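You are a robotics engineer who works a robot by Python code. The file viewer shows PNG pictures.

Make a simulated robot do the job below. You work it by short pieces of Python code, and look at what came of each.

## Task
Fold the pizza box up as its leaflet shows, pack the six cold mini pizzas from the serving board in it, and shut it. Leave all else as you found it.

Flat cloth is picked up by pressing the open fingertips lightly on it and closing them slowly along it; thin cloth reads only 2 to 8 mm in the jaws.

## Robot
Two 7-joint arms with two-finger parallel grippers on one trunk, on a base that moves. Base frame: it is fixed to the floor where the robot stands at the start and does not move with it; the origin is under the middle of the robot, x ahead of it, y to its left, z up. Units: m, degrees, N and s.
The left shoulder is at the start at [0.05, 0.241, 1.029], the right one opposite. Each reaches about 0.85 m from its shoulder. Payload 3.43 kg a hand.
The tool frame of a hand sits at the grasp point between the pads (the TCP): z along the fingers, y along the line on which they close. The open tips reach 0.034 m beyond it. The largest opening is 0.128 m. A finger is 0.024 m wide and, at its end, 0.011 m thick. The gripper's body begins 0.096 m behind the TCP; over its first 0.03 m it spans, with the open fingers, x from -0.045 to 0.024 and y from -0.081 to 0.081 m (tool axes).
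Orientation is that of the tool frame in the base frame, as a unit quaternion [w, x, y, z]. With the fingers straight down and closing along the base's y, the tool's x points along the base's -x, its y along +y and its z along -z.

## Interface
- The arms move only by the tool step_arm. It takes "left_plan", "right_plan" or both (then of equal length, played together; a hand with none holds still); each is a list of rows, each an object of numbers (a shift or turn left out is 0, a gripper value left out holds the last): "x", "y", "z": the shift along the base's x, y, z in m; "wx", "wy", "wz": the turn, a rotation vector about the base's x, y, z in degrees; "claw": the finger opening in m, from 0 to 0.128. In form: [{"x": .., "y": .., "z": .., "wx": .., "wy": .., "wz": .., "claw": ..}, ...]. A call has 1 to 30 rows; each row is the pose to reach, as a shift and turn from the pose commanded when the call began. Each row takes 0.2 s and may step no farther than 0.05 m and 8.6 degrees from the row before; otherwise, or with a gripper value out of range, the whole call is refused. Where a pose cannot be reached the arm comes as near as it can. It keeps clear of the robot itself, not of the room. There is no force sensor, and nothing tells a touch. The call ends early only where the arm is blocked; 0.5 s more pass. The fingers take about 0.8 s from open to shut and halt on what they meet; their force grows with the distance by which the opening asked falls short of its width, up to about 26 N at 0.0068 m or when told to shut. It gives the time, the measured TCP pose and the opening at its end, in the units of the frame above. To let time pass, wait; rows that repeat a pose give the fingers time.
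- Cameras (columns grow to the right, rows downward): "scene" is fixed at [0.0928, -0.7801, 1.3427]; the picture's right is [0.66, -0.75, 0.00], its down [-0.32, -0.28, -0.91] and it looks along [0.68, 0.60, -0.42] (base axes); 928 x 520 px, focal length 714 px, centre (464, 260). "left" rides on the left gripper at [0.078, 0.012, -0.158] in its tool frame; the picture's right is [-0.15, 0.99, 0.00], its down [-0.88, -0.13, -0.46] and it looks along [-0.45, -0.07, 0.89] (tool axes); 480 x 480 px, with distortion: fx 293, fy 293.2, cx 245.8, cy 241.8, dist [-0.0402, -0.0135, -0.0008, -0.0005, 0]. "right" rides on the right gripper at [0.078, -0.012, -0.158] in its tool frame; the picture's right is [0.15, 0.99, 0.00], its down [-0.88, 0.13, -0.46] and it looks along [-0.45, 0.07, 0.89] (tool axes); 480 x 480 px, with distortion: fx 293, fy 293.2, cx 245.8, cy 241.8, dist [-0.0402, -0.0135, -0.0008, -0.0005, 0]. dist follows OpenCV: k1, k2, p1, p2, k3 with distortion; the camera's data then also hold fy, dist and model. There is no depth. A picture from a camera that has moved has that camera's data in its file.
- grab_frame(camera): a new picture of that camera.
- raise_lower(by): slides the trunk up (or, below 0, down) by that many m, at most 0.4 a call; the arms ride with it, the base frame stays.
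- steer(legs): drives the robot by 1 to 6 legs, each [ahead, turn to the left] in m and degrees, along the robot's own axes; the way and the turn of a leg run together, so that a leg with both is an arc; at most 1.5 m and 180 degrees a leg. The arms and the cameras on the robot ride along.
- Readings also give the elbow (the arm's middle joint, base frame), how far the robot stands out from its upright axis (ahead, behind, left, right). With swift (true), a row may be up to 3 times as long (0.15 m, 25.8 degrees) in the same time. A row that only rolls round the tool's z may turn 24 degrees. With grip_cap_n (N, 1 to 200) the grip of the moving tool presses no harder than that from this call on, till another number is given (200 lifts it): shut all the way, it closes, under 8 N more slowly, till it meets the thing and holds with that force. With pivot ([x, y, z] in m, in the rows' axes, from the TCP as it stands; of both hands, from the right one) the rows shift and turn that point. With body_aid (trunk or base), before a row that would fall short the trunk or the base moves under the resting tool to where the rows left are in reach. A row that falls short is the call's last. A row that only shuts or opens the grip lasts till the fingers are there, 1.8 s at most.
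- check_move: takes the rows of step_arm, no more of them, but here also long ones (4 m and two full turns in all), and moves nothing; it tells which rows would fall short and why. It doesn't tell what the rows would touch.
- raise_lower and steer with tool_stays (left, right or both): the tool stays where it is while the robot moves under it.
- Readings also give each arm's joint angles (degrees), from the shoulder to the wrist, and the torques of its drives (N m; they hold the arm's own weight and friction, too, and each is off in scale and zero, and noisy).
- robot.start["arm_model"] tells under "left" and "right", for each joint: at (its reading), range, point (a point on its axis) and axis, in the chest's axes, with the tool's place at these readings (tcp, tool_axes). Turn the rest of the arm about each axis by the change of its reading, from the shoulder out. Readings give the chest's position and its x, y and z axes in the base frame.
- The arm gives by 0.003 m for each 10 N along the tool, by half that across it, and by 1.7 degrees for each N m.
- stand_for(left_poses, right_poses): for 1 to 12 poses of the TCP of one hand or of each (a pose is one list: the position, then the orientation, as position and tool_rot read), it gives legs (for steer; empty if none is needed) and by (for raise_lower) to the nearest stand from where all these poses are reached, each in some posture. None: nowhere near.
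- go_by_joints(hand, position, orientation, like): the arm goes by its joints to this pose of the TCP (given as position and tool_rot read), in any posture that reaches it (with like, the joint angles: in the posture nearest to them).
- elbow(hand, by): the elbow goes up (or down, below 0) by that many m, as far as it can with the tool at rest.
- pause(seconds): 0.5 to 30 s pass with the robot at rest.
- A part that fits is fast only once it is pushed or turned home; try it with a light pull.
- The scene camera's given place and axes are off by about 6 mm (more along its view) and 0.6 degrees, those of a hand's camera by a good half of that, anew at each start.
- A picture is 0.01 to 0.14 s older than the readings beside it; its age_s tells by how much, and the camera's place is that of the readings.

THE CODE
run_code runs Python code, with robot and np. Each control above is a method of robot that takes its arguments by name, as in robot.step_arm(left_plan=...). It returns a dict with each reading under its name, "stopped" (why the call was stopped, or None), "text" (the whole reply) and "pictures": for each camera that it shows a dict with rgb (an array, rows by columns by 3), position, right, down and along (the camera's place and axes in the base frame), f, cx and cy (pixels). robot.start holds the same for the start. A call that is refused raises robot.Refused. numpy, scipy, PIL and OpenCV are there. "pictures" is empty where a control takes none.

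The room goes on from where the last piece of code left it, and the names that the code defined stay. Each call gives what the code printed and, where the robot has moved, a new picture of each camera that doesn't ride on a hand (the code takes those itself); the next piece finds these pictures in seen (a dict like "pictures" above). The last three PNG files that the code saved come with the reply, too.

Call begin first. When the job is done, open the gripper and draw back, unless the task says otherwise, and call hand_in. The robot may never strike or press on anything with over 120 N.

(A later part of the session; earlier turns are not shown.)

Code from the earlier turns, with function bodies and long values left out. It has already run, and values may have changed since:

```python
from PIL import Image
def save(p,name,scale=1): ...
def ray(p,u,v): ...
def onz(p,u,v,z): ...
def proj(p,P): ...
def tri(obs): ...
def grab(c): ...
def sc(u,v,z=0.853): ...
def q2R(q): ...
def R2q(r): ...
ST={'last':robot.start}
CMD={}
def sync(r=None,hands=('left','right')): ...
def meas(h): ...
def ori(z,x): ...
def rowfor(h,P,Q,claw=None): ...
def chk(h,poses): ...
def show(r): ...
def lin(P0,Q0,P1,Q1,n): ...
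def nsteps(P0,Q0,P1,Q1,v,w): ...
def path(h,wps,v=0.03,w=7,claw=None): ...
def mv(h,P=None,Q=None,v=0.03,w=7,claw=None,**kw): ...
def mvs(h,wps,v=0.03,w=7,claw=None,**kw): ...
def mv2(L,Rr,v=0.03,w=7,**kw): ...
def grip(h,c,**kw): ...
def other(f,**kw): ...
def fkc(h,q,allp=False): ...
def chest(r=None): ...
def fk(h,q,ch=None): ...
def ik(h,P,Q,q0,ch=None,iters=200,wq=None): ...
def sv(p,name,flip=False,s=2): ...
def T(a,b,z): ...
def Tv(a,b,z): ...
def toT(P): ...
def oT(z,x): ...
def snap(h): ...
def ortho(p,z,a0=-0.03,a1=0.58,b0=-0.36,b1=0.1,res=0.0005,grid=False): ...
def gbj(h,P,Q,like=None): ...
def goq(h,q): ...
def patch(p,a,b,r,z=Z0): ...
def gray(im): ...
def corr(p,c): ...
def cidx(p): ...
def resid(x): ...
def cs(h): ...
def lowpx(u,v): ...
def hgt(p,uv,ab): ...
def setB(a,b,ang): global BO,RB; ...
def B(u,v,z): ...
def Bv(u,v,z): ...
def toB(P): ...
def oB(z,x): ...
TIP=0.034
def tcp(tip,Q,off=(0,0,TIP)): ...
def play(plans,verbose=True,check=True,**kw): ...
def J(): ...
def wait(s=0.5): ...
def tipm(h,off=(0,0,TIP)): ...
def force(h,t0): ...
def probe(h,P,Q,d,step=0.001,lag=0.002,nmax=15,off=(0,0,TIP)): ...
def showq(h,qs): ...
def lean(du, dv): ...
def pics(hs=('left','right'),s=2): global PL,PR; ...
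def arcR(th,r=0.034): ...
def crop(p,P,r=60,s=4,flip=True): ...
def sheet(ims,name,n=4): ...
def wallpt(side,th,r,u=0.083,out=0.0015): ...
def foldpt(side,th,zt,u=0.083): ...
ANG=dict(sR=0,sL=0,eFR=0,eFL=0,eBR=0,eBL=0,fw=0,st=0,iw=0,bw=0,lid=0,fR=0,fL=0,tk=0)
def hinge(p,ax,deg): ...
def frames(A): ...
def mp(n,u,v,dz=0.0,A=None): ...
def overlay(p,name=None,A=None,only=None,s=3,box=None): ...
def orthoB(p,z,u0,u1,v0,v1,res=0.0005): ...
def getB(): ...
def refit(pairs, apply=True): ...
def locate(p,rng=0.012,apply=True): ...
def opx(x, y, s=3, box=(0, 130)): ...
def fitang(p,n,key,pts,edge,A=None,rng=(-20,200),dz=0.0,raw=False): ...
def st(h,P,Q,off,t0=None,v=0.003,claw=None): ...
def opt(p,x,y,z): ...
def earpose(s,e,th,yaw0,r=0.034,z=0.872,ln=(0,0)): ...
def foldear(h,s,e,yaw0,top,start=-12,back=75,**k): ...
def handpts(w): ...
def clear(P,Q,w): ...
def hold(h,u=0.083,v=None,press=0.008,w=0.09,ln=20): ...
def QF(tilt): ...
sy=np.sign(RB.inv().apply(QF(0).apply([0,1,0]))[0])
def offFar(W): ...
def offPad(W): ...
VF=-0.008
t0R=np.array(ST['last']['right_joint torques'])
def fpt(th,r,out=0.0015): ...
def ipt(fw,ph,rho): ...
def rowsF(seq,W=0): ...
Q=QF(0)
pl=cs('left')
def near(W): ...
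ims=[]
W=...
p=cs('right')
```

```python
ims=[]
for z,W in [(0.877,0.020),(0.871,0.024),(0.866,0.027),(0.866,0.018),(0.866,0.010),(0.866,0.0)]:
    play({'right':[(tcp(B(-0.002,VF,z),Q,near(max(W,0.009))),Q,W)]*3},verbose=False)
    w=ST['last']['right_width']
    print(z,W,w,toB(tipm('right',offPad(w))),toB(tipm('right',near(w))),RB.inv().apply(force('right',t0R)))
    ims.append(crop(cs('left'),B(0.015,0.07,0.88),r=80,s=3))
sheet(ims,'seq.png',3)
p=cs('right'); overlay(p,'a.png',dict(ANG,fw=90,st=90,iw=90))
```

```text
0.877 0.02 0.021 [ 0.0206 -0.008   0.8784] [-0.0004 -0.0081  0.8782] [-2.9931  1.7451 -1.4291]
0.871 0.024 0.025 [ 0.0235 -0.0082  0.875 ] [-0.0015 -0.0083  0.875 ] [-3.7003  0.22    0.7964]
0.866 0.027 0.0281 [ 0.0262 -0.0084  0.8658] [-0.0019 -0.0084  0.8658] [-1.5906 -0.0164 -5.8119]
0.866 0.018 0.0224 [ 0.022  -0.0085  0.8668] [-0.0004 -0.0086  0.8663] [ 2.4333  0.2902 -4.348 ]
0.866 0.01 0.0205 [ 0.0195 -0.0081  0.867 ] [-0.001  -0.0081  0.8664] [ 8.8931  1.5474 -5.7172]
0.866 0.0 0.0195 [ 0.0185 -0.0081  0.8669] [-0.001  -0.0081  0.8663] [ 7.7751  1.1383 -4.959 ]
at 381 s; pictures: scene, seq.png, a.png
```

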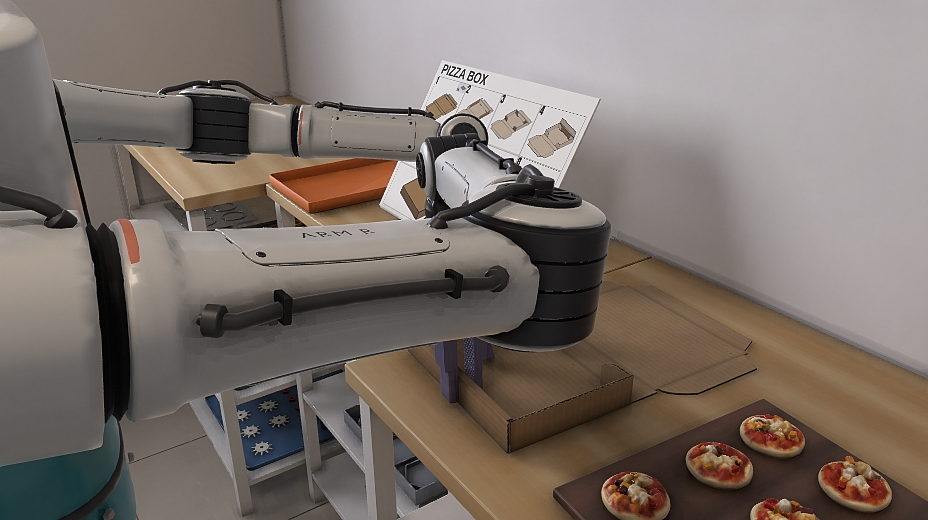

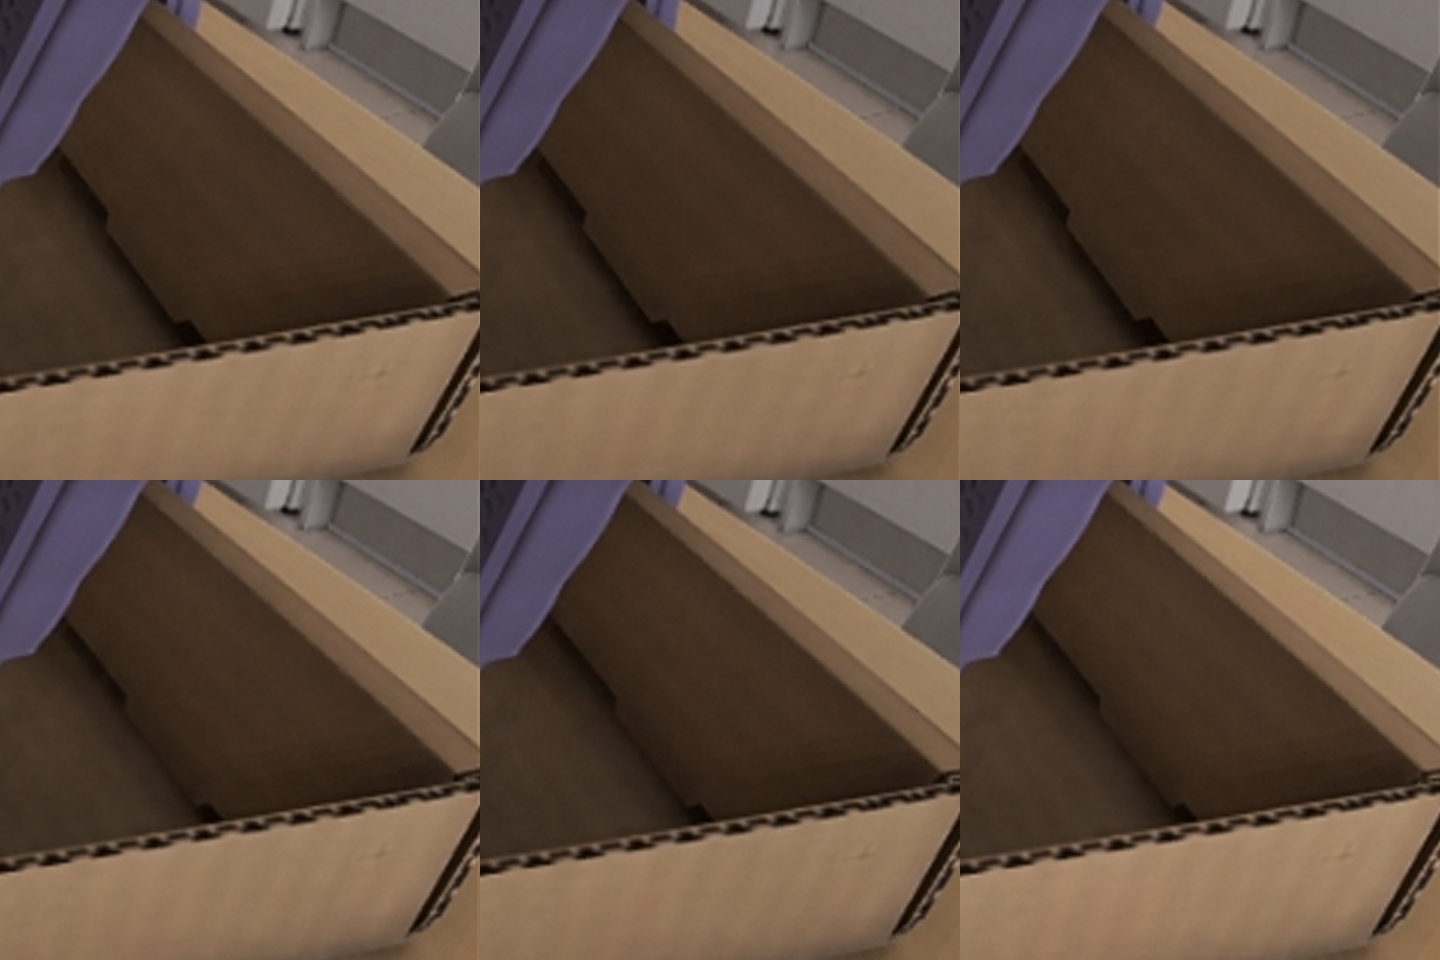

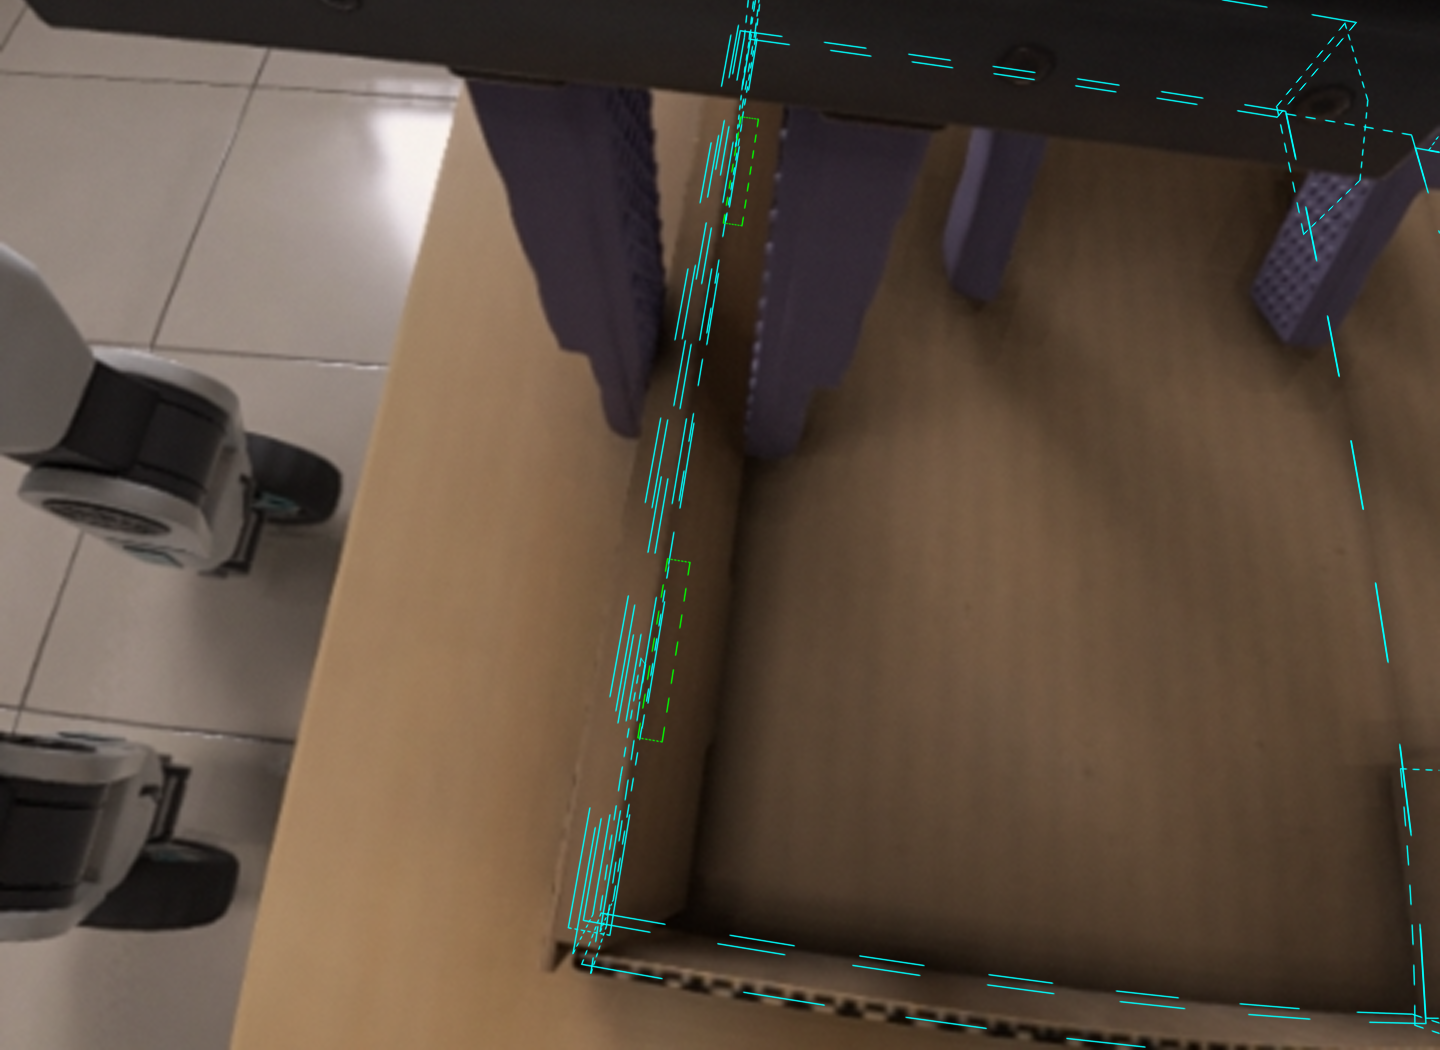

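```python
ps=cs('scene'); pl=cs('left'); p=cs('right')
a=crop(ps,B(0.005,-0.11,0.89),r=35,s=10); b=crop(p,B(0.005,-0.10,0.89),r=35,s=10)
g=lambda im:(255*(im/255.)**0.6).astype(np.uint8)
Image.fromarray(g(np.hstack([a,b]))).save('seq.png')
Image.fromarray(g(overlay(pl,None,dict(ANG,fw=84,st=90,iw=68),only=['fw','st','iw'],s=6,box=(280,150,480,360)))).save('b.png')
print(ST['last']['text'])
```

```text
time_s: 380.9
left_position: [0.7162, -0.3094, 0.8973]
left_tool_rot: [0.144, 0.788, 0.565, -0.2]
left_width: 0.0705
left_joint angles: [72.2, 22.9, -76.9, 55.2, 99.4, -72.9, -67.0]
left_joint torques: [7.06, 0.46, -1.1, -0.42, -1.55, 0.15, -0.13]
left_elbow: [0.5338, 0.0031, 1.1316]
right_position: [0.5993, -0.3329, 0.9006]
right_tool_rot: [0.009, -0.581, 0.813, -0.012]
right_width: 0.0195
right_joint angles: [80.5, 2.3, -92.4, 71.4, 80.3, -84.0, -17.0]
right_joint torques: [10.8, -3.14, 5.27, 2.84, 2.4, -0.82, 0.01]
right_elbow: [0.4021, -0.5583, 1.1677]
right joints allow a turn about the tool's z of: [190.0, -150.0]
trunk travel left (down, up): [-0.391, 0.01]
robot x, y, heading: [0.1218, -0.2401, -15.7]
stands out: [0.659, 0.28, 0.412, 0.297]
chest position: [0.1217, -0.2392, 1.2194]
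chest axes: [[0.9623, -0.2719, 0.0016], [0.2719, 0.9623, 0.0001], [-0.0015, 0.0003, 1.0]]
at 381 s; pictures: seq.png, b.png
```

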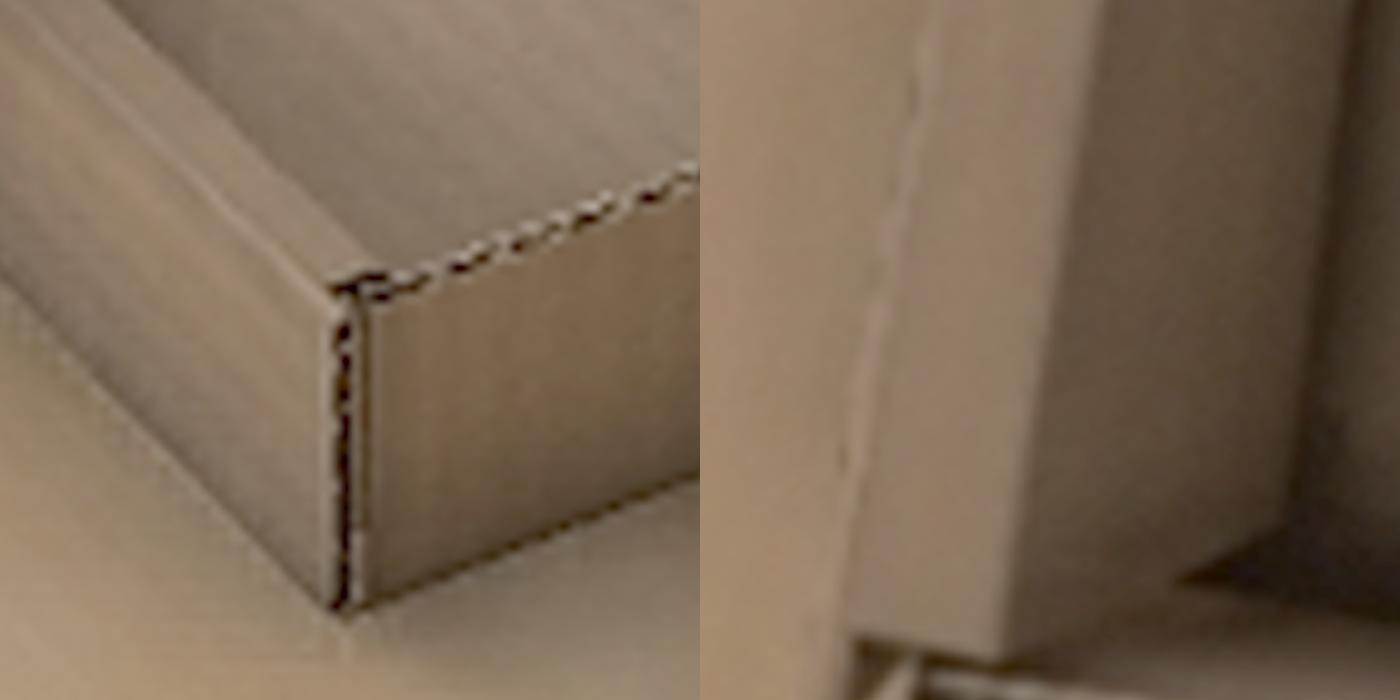

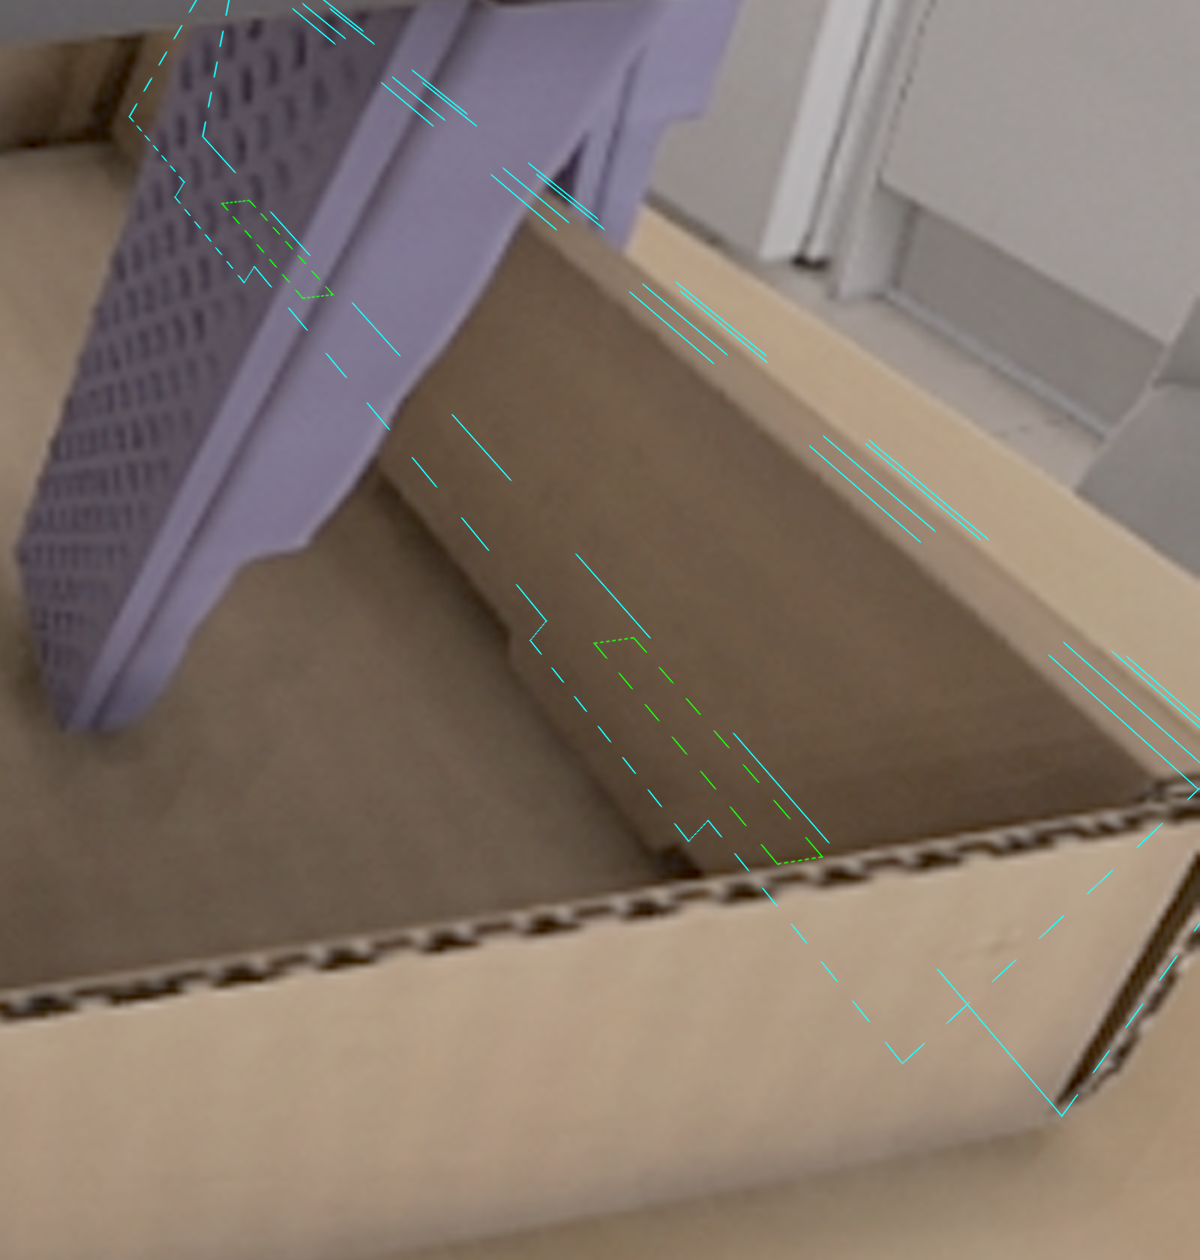

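```python
def pinchpose(tilt,w,zc=0.8995,uc=-0.002):
    Q=QF(tilt); return tcp(B(uc,VF,zc),Q,(0,-sy*w/2,0.0)),Q
def rep(tag=''):
    w=ST['last']['right_width']; print(tag,w,'far',toB(tipm('right',offPad(w))),'nearTCP',toB(tipm('right',(0,-sy*w/2,0))),RB.inv().apply(force('right',t0R)).round(1)); return w
for tilt,W,zc in [(0,0.026,0.901),(-6,0.030,0.9035),(-13,0.034,0.9065)]:
    play({'right':[(*pinchpose(tilt,W,zc),W)]*3},verbose=False); w=rep(tilt)
play({'right':[(*pinchpose(-13,0.029,0.9065),0.0)]*4},verbose=False); w=rep('shut')
ims=[crop(cs('left'),B(0.015,0.07,0.88),r=80,s=3)]
for tilt in (-10,-7,-4,-1,2):
    play({'right':[(*pinchpose(tilt,max(0.009,w-0.003),0.9065),0.0)]*3},verbose=False); w=rep(tilt)
    ims.append(crop(cs('left'),B(0.015,0.07,0.88),r=80,s=3))
sheet([g(i) for i in ims],'seq.png',3)
p=cs('right'); overlay(p,'a.png',dict(ANG,fw=90,st=90,iw=90))
```

```text
0 0.0275 far [ 0.0259 -0.0083  0.8661] nearTCP [-0.0018 -0.0084  0.8999] [-2.   0.6 -6.9]
-6 0.0294 far [ 0.0252 -0.0073  0.8655] nearTCP [-0.0008 -0.0074  0.9022] [ -2.2  -0.1 -10.4]
-13 0.0406 far [ 0.0277 -0.0079  0.8652] nearTCP [-0.0043 -0.0078  0.9074] [ 0.3  0.6 -5. ]
shut 0.0398 far [ 0.0261 -0.0077  0.8656] nearTCP [-0.0054 -0.0075  0.9074] [ 1.4  0.4 -6.8]
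-10 0.0398 far [ 0.0281 -0.0089  0.8667] nearTCP [-0.0048 -0.0089  0.9074] [-5.  -2.  -6.3]
-7 0.0398 far [ 0.0307 -0.0077  0.8678] nearTCP [-0.0044 -0.0077  0.9067] [-4.6 -2.  -4.7]
-4 0.0399 far [ 0.0325 -0.0087  0.8696] nearTCP [-0.0047 -0.0087  0.9065] [-5.5 -1.7 -4.6]
-1 0.0399 far [ 0.0343 -0.0089  0.8724] nearTCP [-0.0048 -0.0088  0.9074] [-5.7 -1.8 -3.8]
2 0.0401 far [ 0.0363 -0.0087  0.8754] nearTCP [-0.0048 -0.0087  0.9082] [-5.6 -2.6 -3. ]
at 388 s; pictures: scene, seq.png, a.png
```

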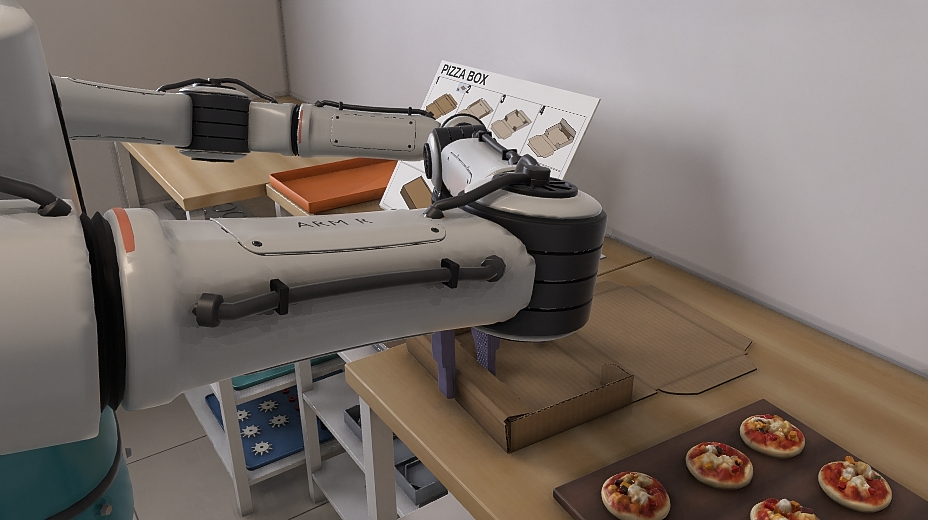

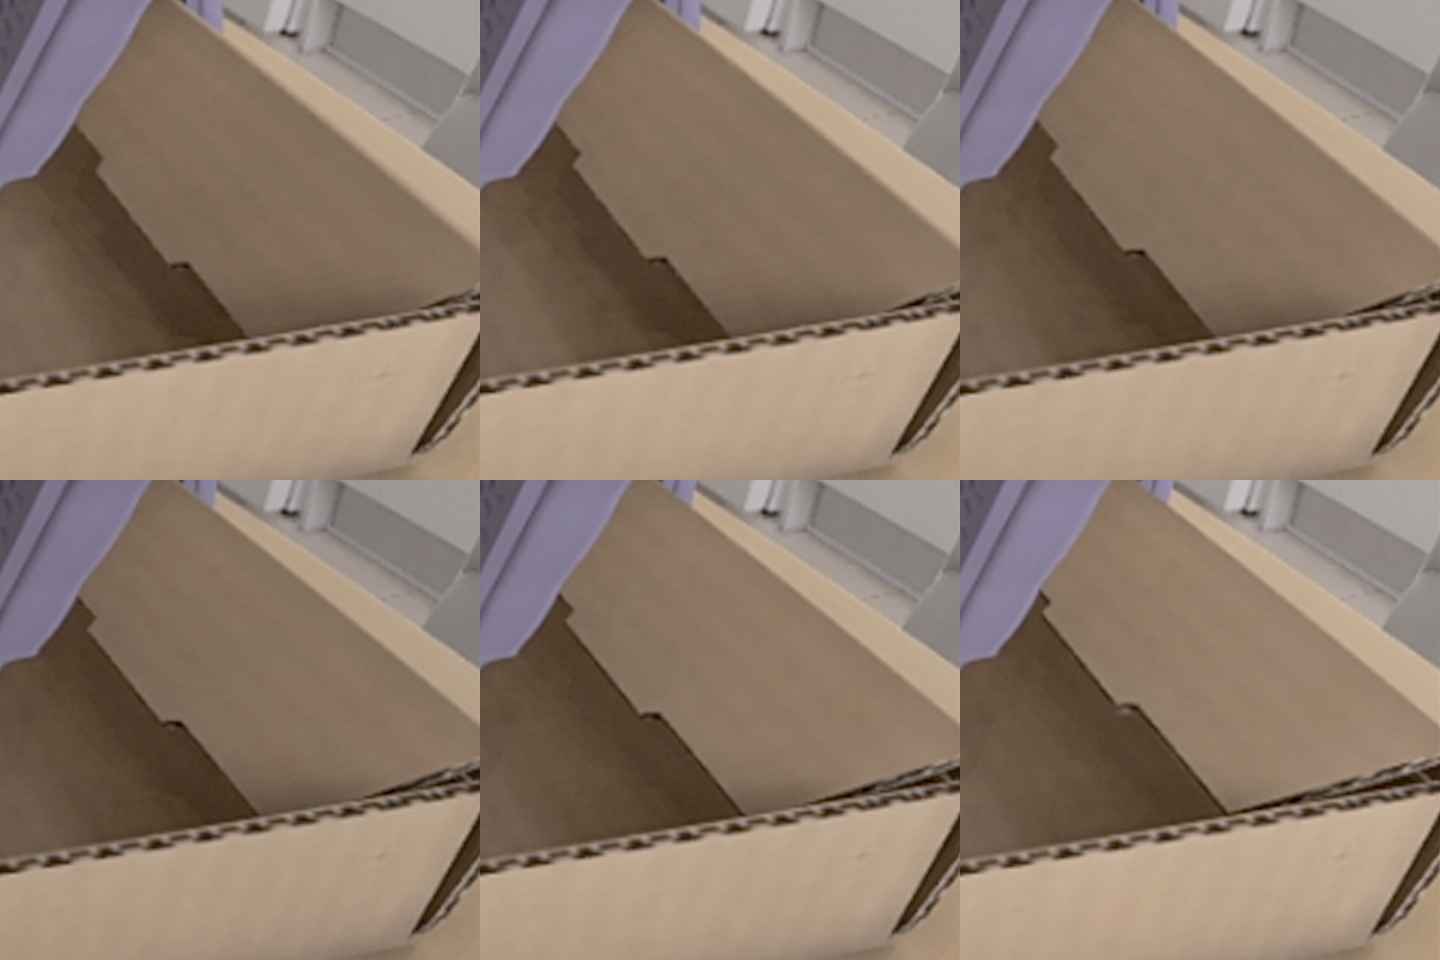

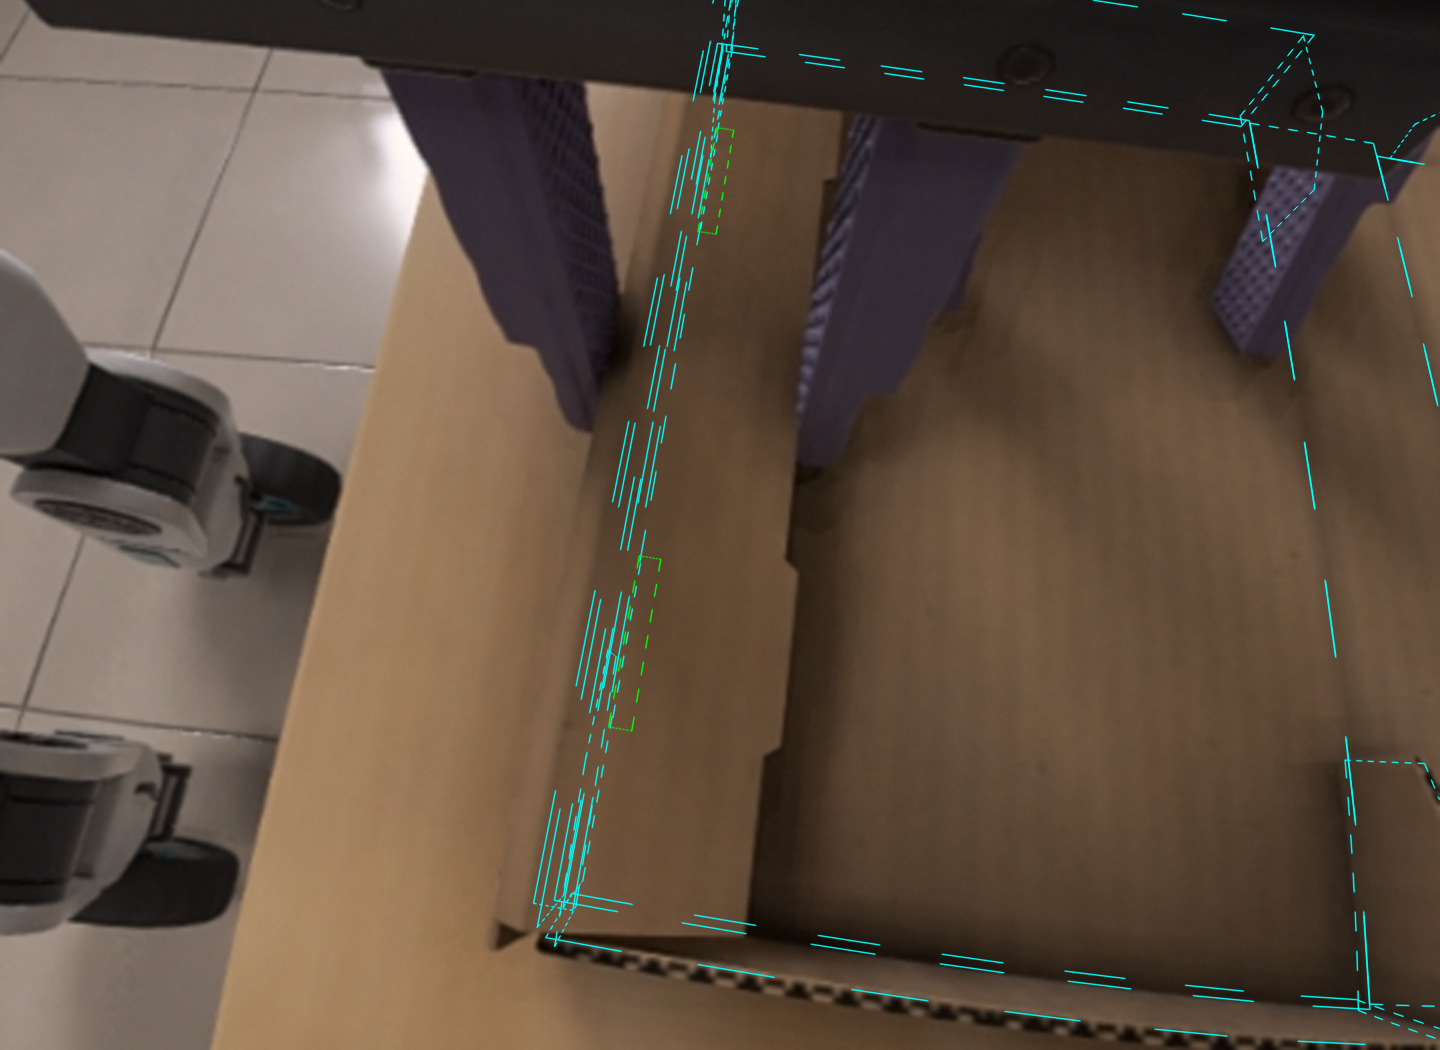

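```python
Q=QF(0)
for W,un in [(0.046,-0.008),(0.056,-0.016),(0.066,-0.024),(0.076,-0.032)]:
    play({'right':[(tcp(B(un,VF,0.876),Q,near(W)),Q,W)]*3},verbose=False)
mv('right',CMD['right'][0]+[0,0,0.06],None,v=0.01); wait(1)
ps=cs('scene'); pl=cs('left'); p=cs('right')
A1=dict(ANG,fw=65,st=55,iw=55)
Image.fromarray(g(np.hstack([crop(ps,B(0.005,-0.11,0.89),r=50,s=7),crop(p,B(0.005,-0.08,0.89),r=70,s=5)]))).save('seq.png')
overlay(p,'a.png',A1); overlay(pl,'b.png',A1)
```

```text
t=393.0 | l [ 0.7163 -0.3096  0.8974] w=0.0705 err=[ 3.1 -2.3 10.3] 0.7deg | r [ 0.5979 -0.3321  0.9684] w=0.0762 err=[ 0.2  0.1 -1.6] 0.4deg
at 394 s; pictures: scene, seq.png, a.png, b.png
```

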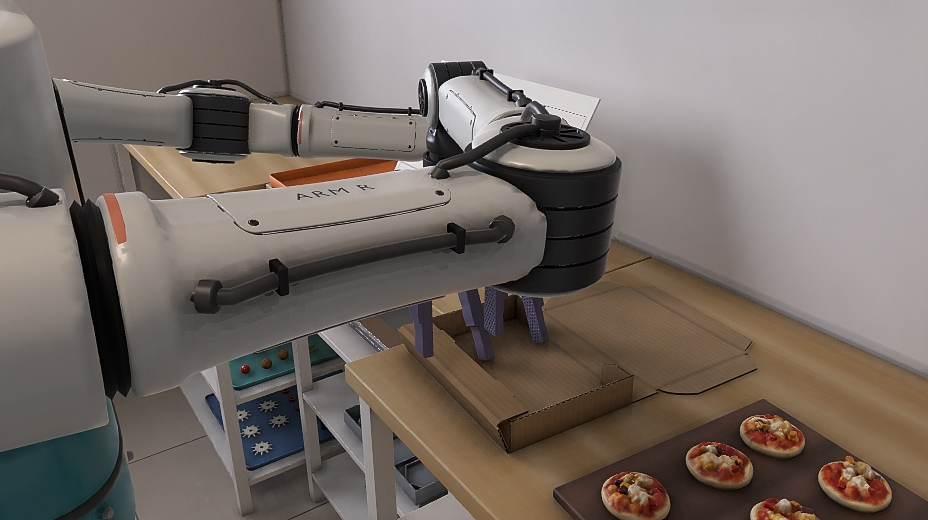

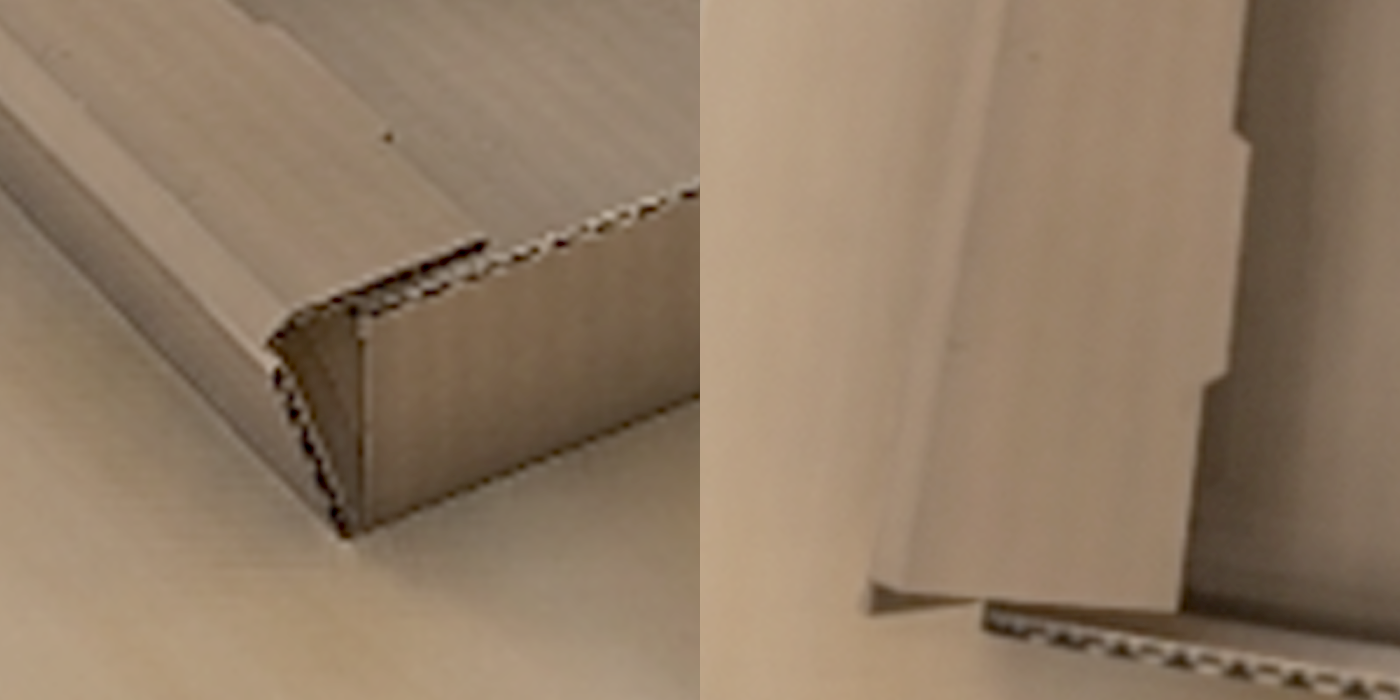

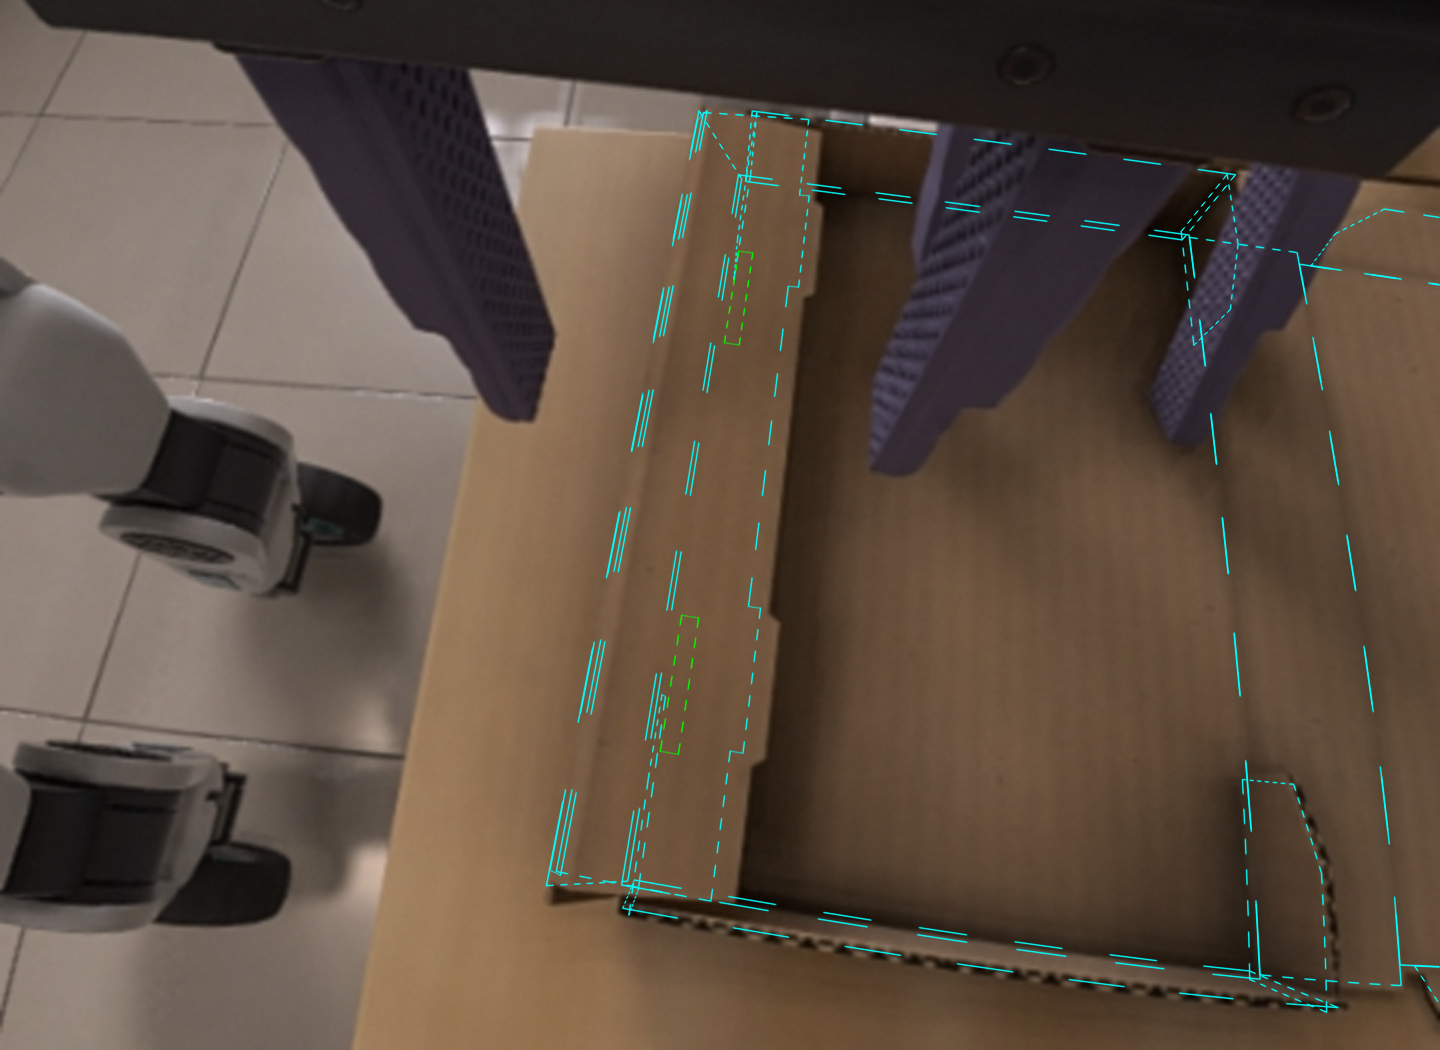

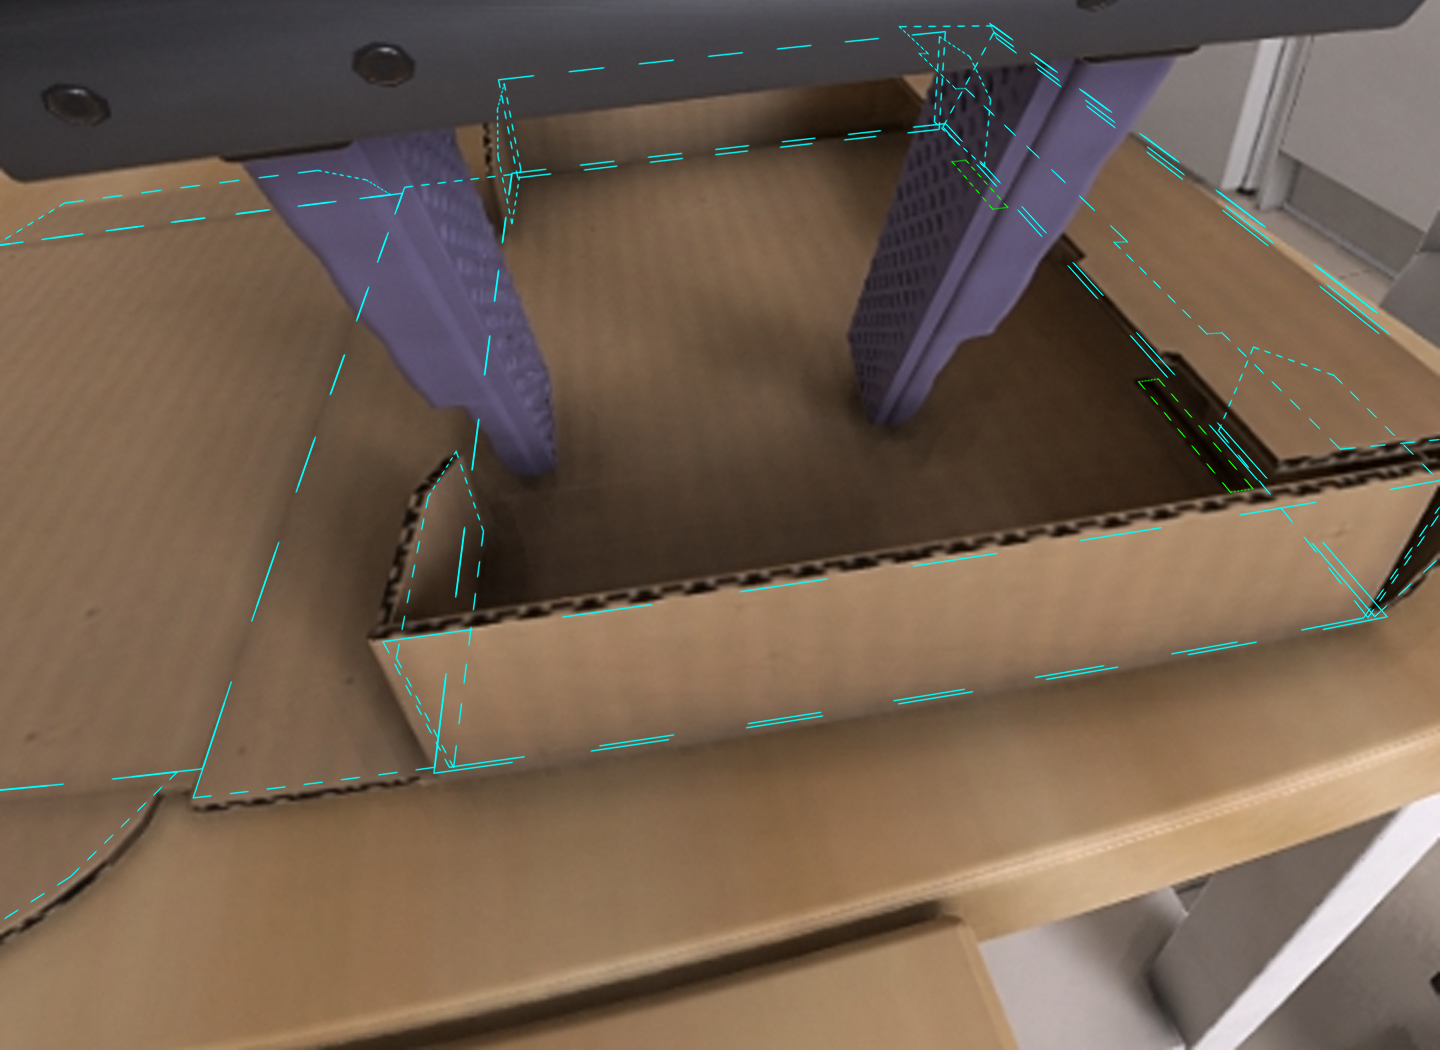

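```python
W=0.034
Q=QF(22)
mv('right',tcp(B(-0.028,VF,0.925),Q,near(W)),Q,claw=W,verbose=False)
mvs('right',[(tcp(B(-0.028,VF,0.889),Q,near(W)),Q),(tcp(B(-0.002,VF,0.889),Q,near(W)),Q)],v=0.006,verbose=False); rep('backed')
ims=[crop(cs('left'),B(0.015,0.07,0.88),r=80,s=3)]
for tilt in (14,7,0):
    Q=QF(tilt); mv('right',tcp(B(-0.002,VF,0.888),Q,near(W)),Q,w=3,verbose=False); rep(tilt)
ims.append(crop(cs('left'),B(0.015,0.07,0.88),r=80,s=3))
def farpose(tilt,uf,zf):
    t=np.radians(tilt); Wd=(uf+0.002)*np.cos(t)+(zf-0.899)*np.sin(t)
    Q=QF(tilt); return tcp(B(uf,VF,zf),Q,offPad(Wd)),Q,Wd
for tilt,uf,zf in [(-5,0.029,0.881),(-10,0.025,0.876),(-14,0.020,0.873)]:
    P,Q,Wd=farpose(tilt,uf,zf); print(Wd,end=' ')
    play({'right':[(P,Q,Wd-0.001)]*3},verbose=False); rep(tilt)
    ims.append(crop(cs('left'),B(0.015,0.07,0.88),r=80,s=3))
sheet([g(i) for i in ims],'seq.png',3)
p=cs('right'); overlay(p,'a.png',dict(ANG,fw=90,st=90,iw=60))
```

```text
backed 0.0346 far [ 0.029 -0.008  0.902] nearTCP [-0.0158 -0.008   0.9207] [-4.3 -0.3 -2.5]
14 0.0346 far [ 0.0311 -0.0073  0.8963] nearTCP [-0.0107 -0.0078  0.9209] [-3.6  0.4 -3.4]
7 0.0348 far [ 0.0315 -0.0071  0.8896] nearTCP [-0.0071 -0.0073  0.9192] [-3.6  1.  -5.5]
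0 0.0344 far [ 0.0314 -0.0075  0.8878] nearTCP [-0.003  -0.0079  0.9218] [-2.   0.5 -5.3]
0.03245083901030196 -5 0.024 far [ 0.0233 -0.0074  0.8823] nearTCP [ 0.0025 -0.0075  0.9184] [-7.  -1.3 -3.7]
0.03058371741766902 -10 0.0297 far [ 0.0241 -0.0079  0.8766] nearTCP [ 0.0007 -0.0082  0.9152] [-1.9  1.5 -4.5]
0.027636475263663286 -14 0.0265 far [ 0.0209 -0.0084  0.8742] nearTCP [ 0.0033 -0.0085  0.9136] [-1.6 -0.  -2.8]
at 404 s; pictures: scene, seq.png, a.png
```

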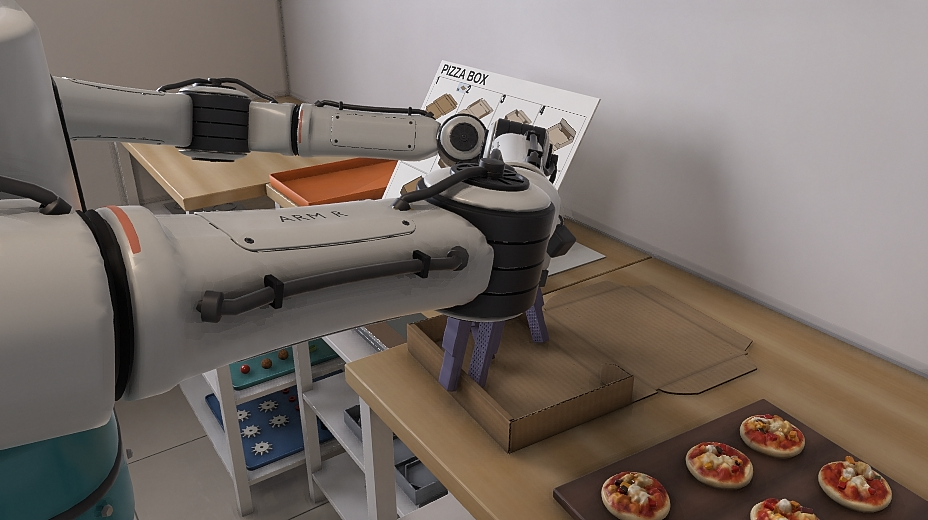

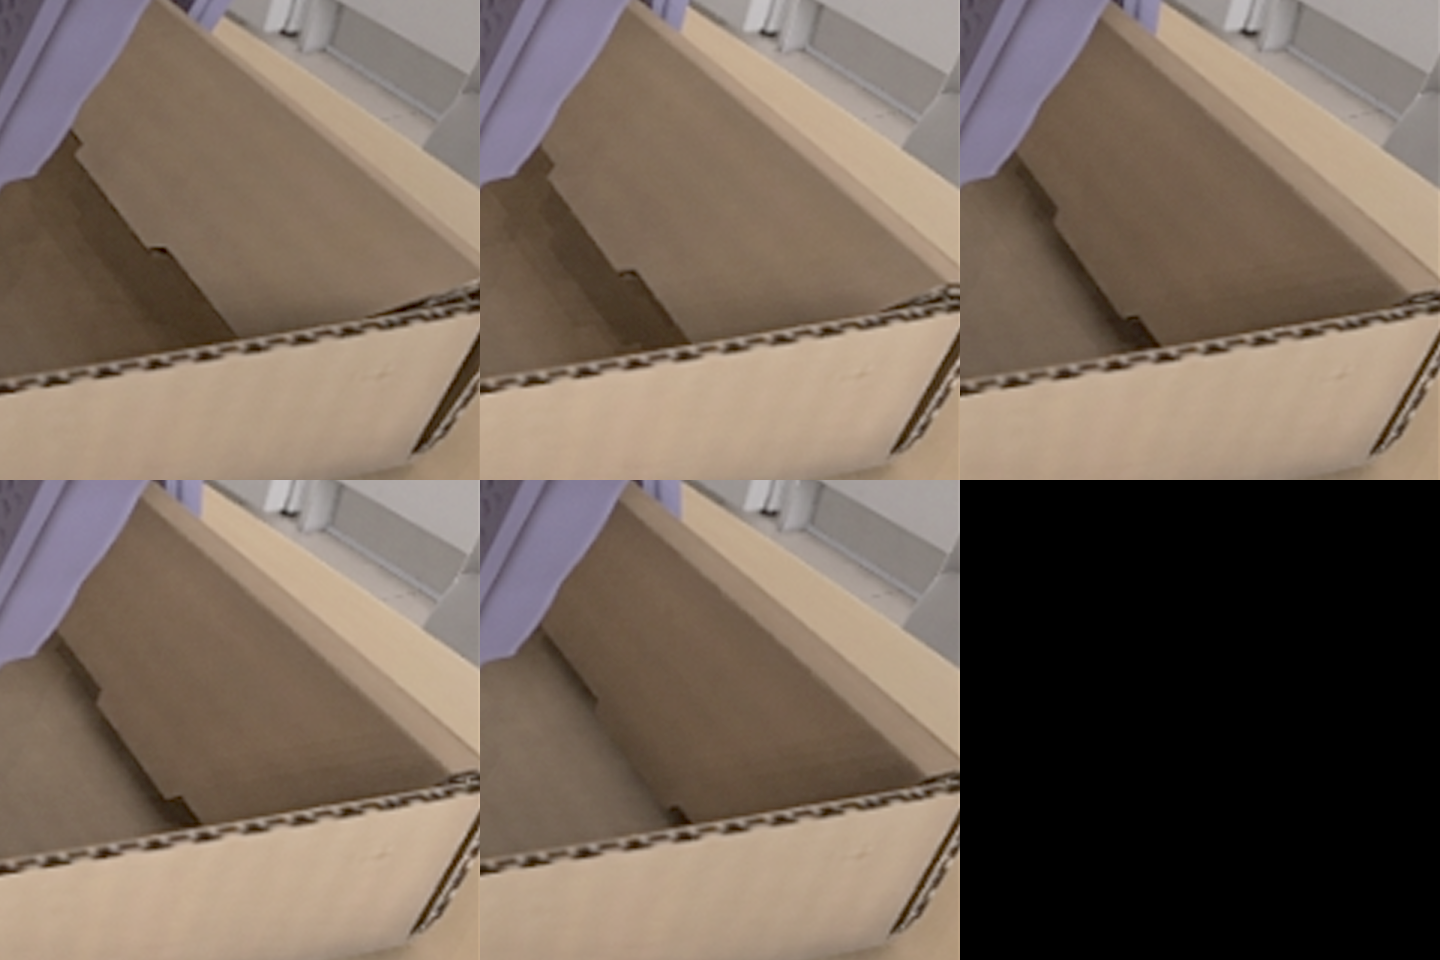

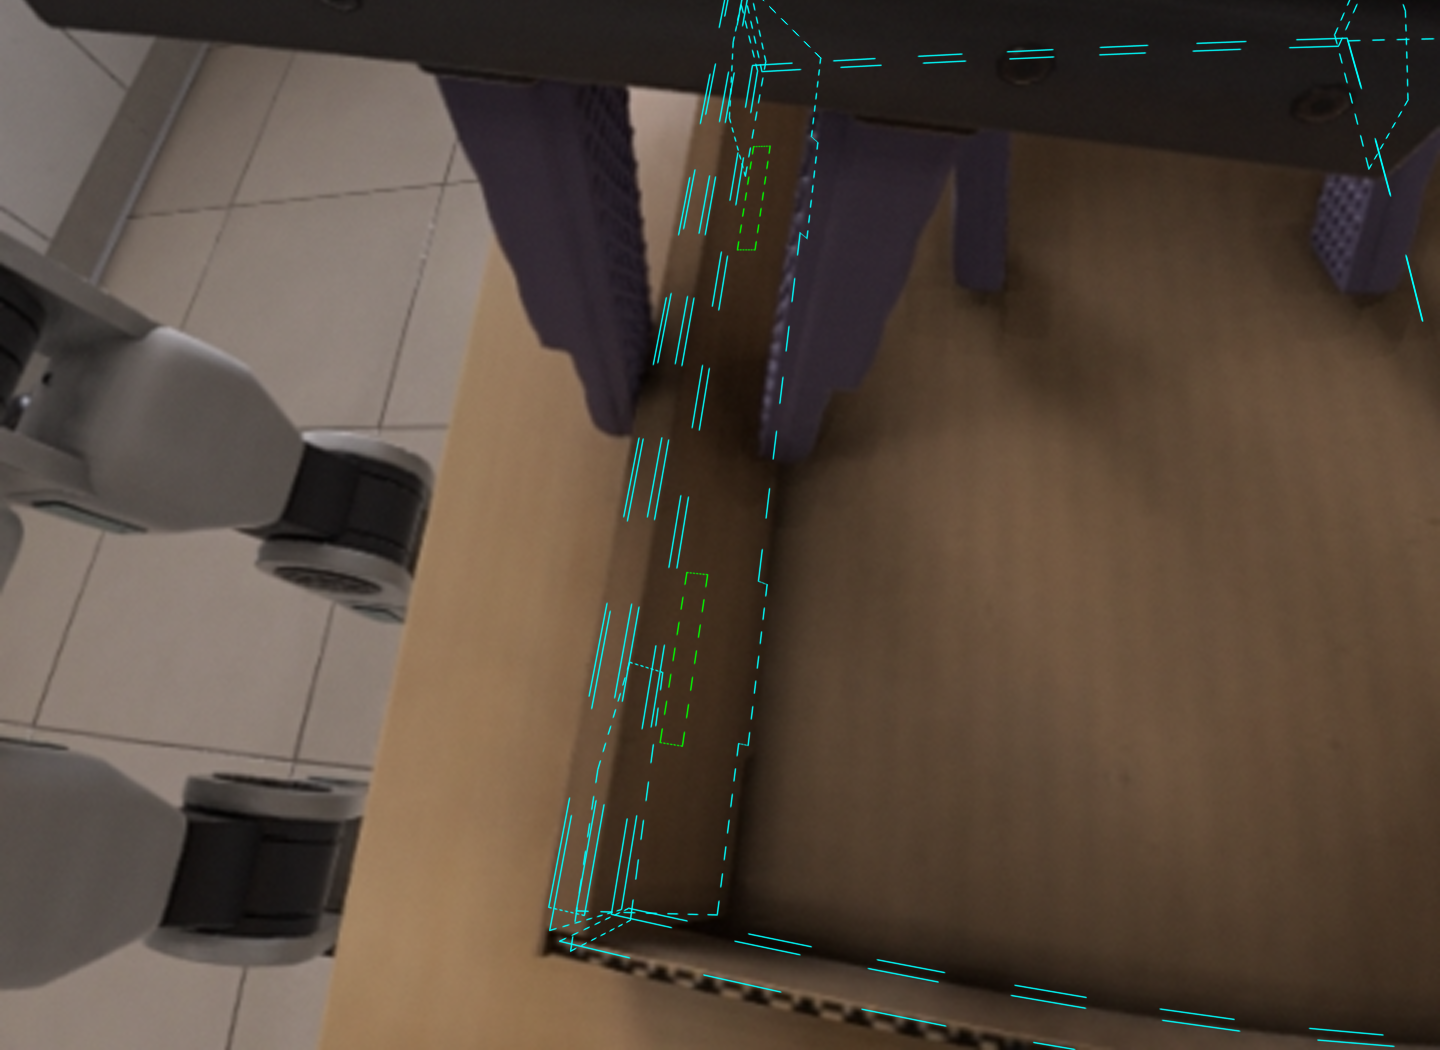

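```python
def pinch2(tilt,w,zc=0.899,uc=-0.002):
    Q=QF(tilt); return tcp(B(uc,VF,zc),Q,(0,-sy*w/2,0.0155)),Q
ims=[]; w=0.0265
for tilt in (-12,-9,-6,-3,0):
    play({'right':[(*pinch2(tilt,max(0.009,w-0.004)),0.0)]*3},verbose=False); w=rep(tilt)
    ims.append(crop(cs('left'),B(0.015,0.07,0.88),r=80,s=3))
sheet([g(i) for i in ims],'seq.png',3)
p=cs('right'); overlay(p,'a.png',dict(ANG,fw=90,st=90,iw=90))
```

```text
-12 0.0211 far [ 0.0184 -0.0075  0.8756] nearTCP [ 0.0042 -0.0076  0.913 ] [-1.2  0.1 -5.7]
-9 0.0191 far [ 0.0166 -0.0089  0.8778] nearTCP [ 0.0025 -0.009   0.9142] [ 2.6  1.4 -6. ]
-6 0.0158 far [ 0.0152 -0.0085  0.8795] nearTCP [ 0.0024 -0.0087  0.9148] [ 2.4  0.2 -6. ]
-3 0.0119 far [ 0.0114 -0.0083  0.8802] nearTCP [ 0.0005 -0.0084  0.9146] [ 3.1 -0.2 -5.8]
0 0.0107 far [ 0.0101 -0.0075  0.8812] nearTCP [-0.0011 -0.0076  0.915 ] [ 3.  -0.1 -5.6]
at 409 s; pictures: scene, seq.png, a.png
```

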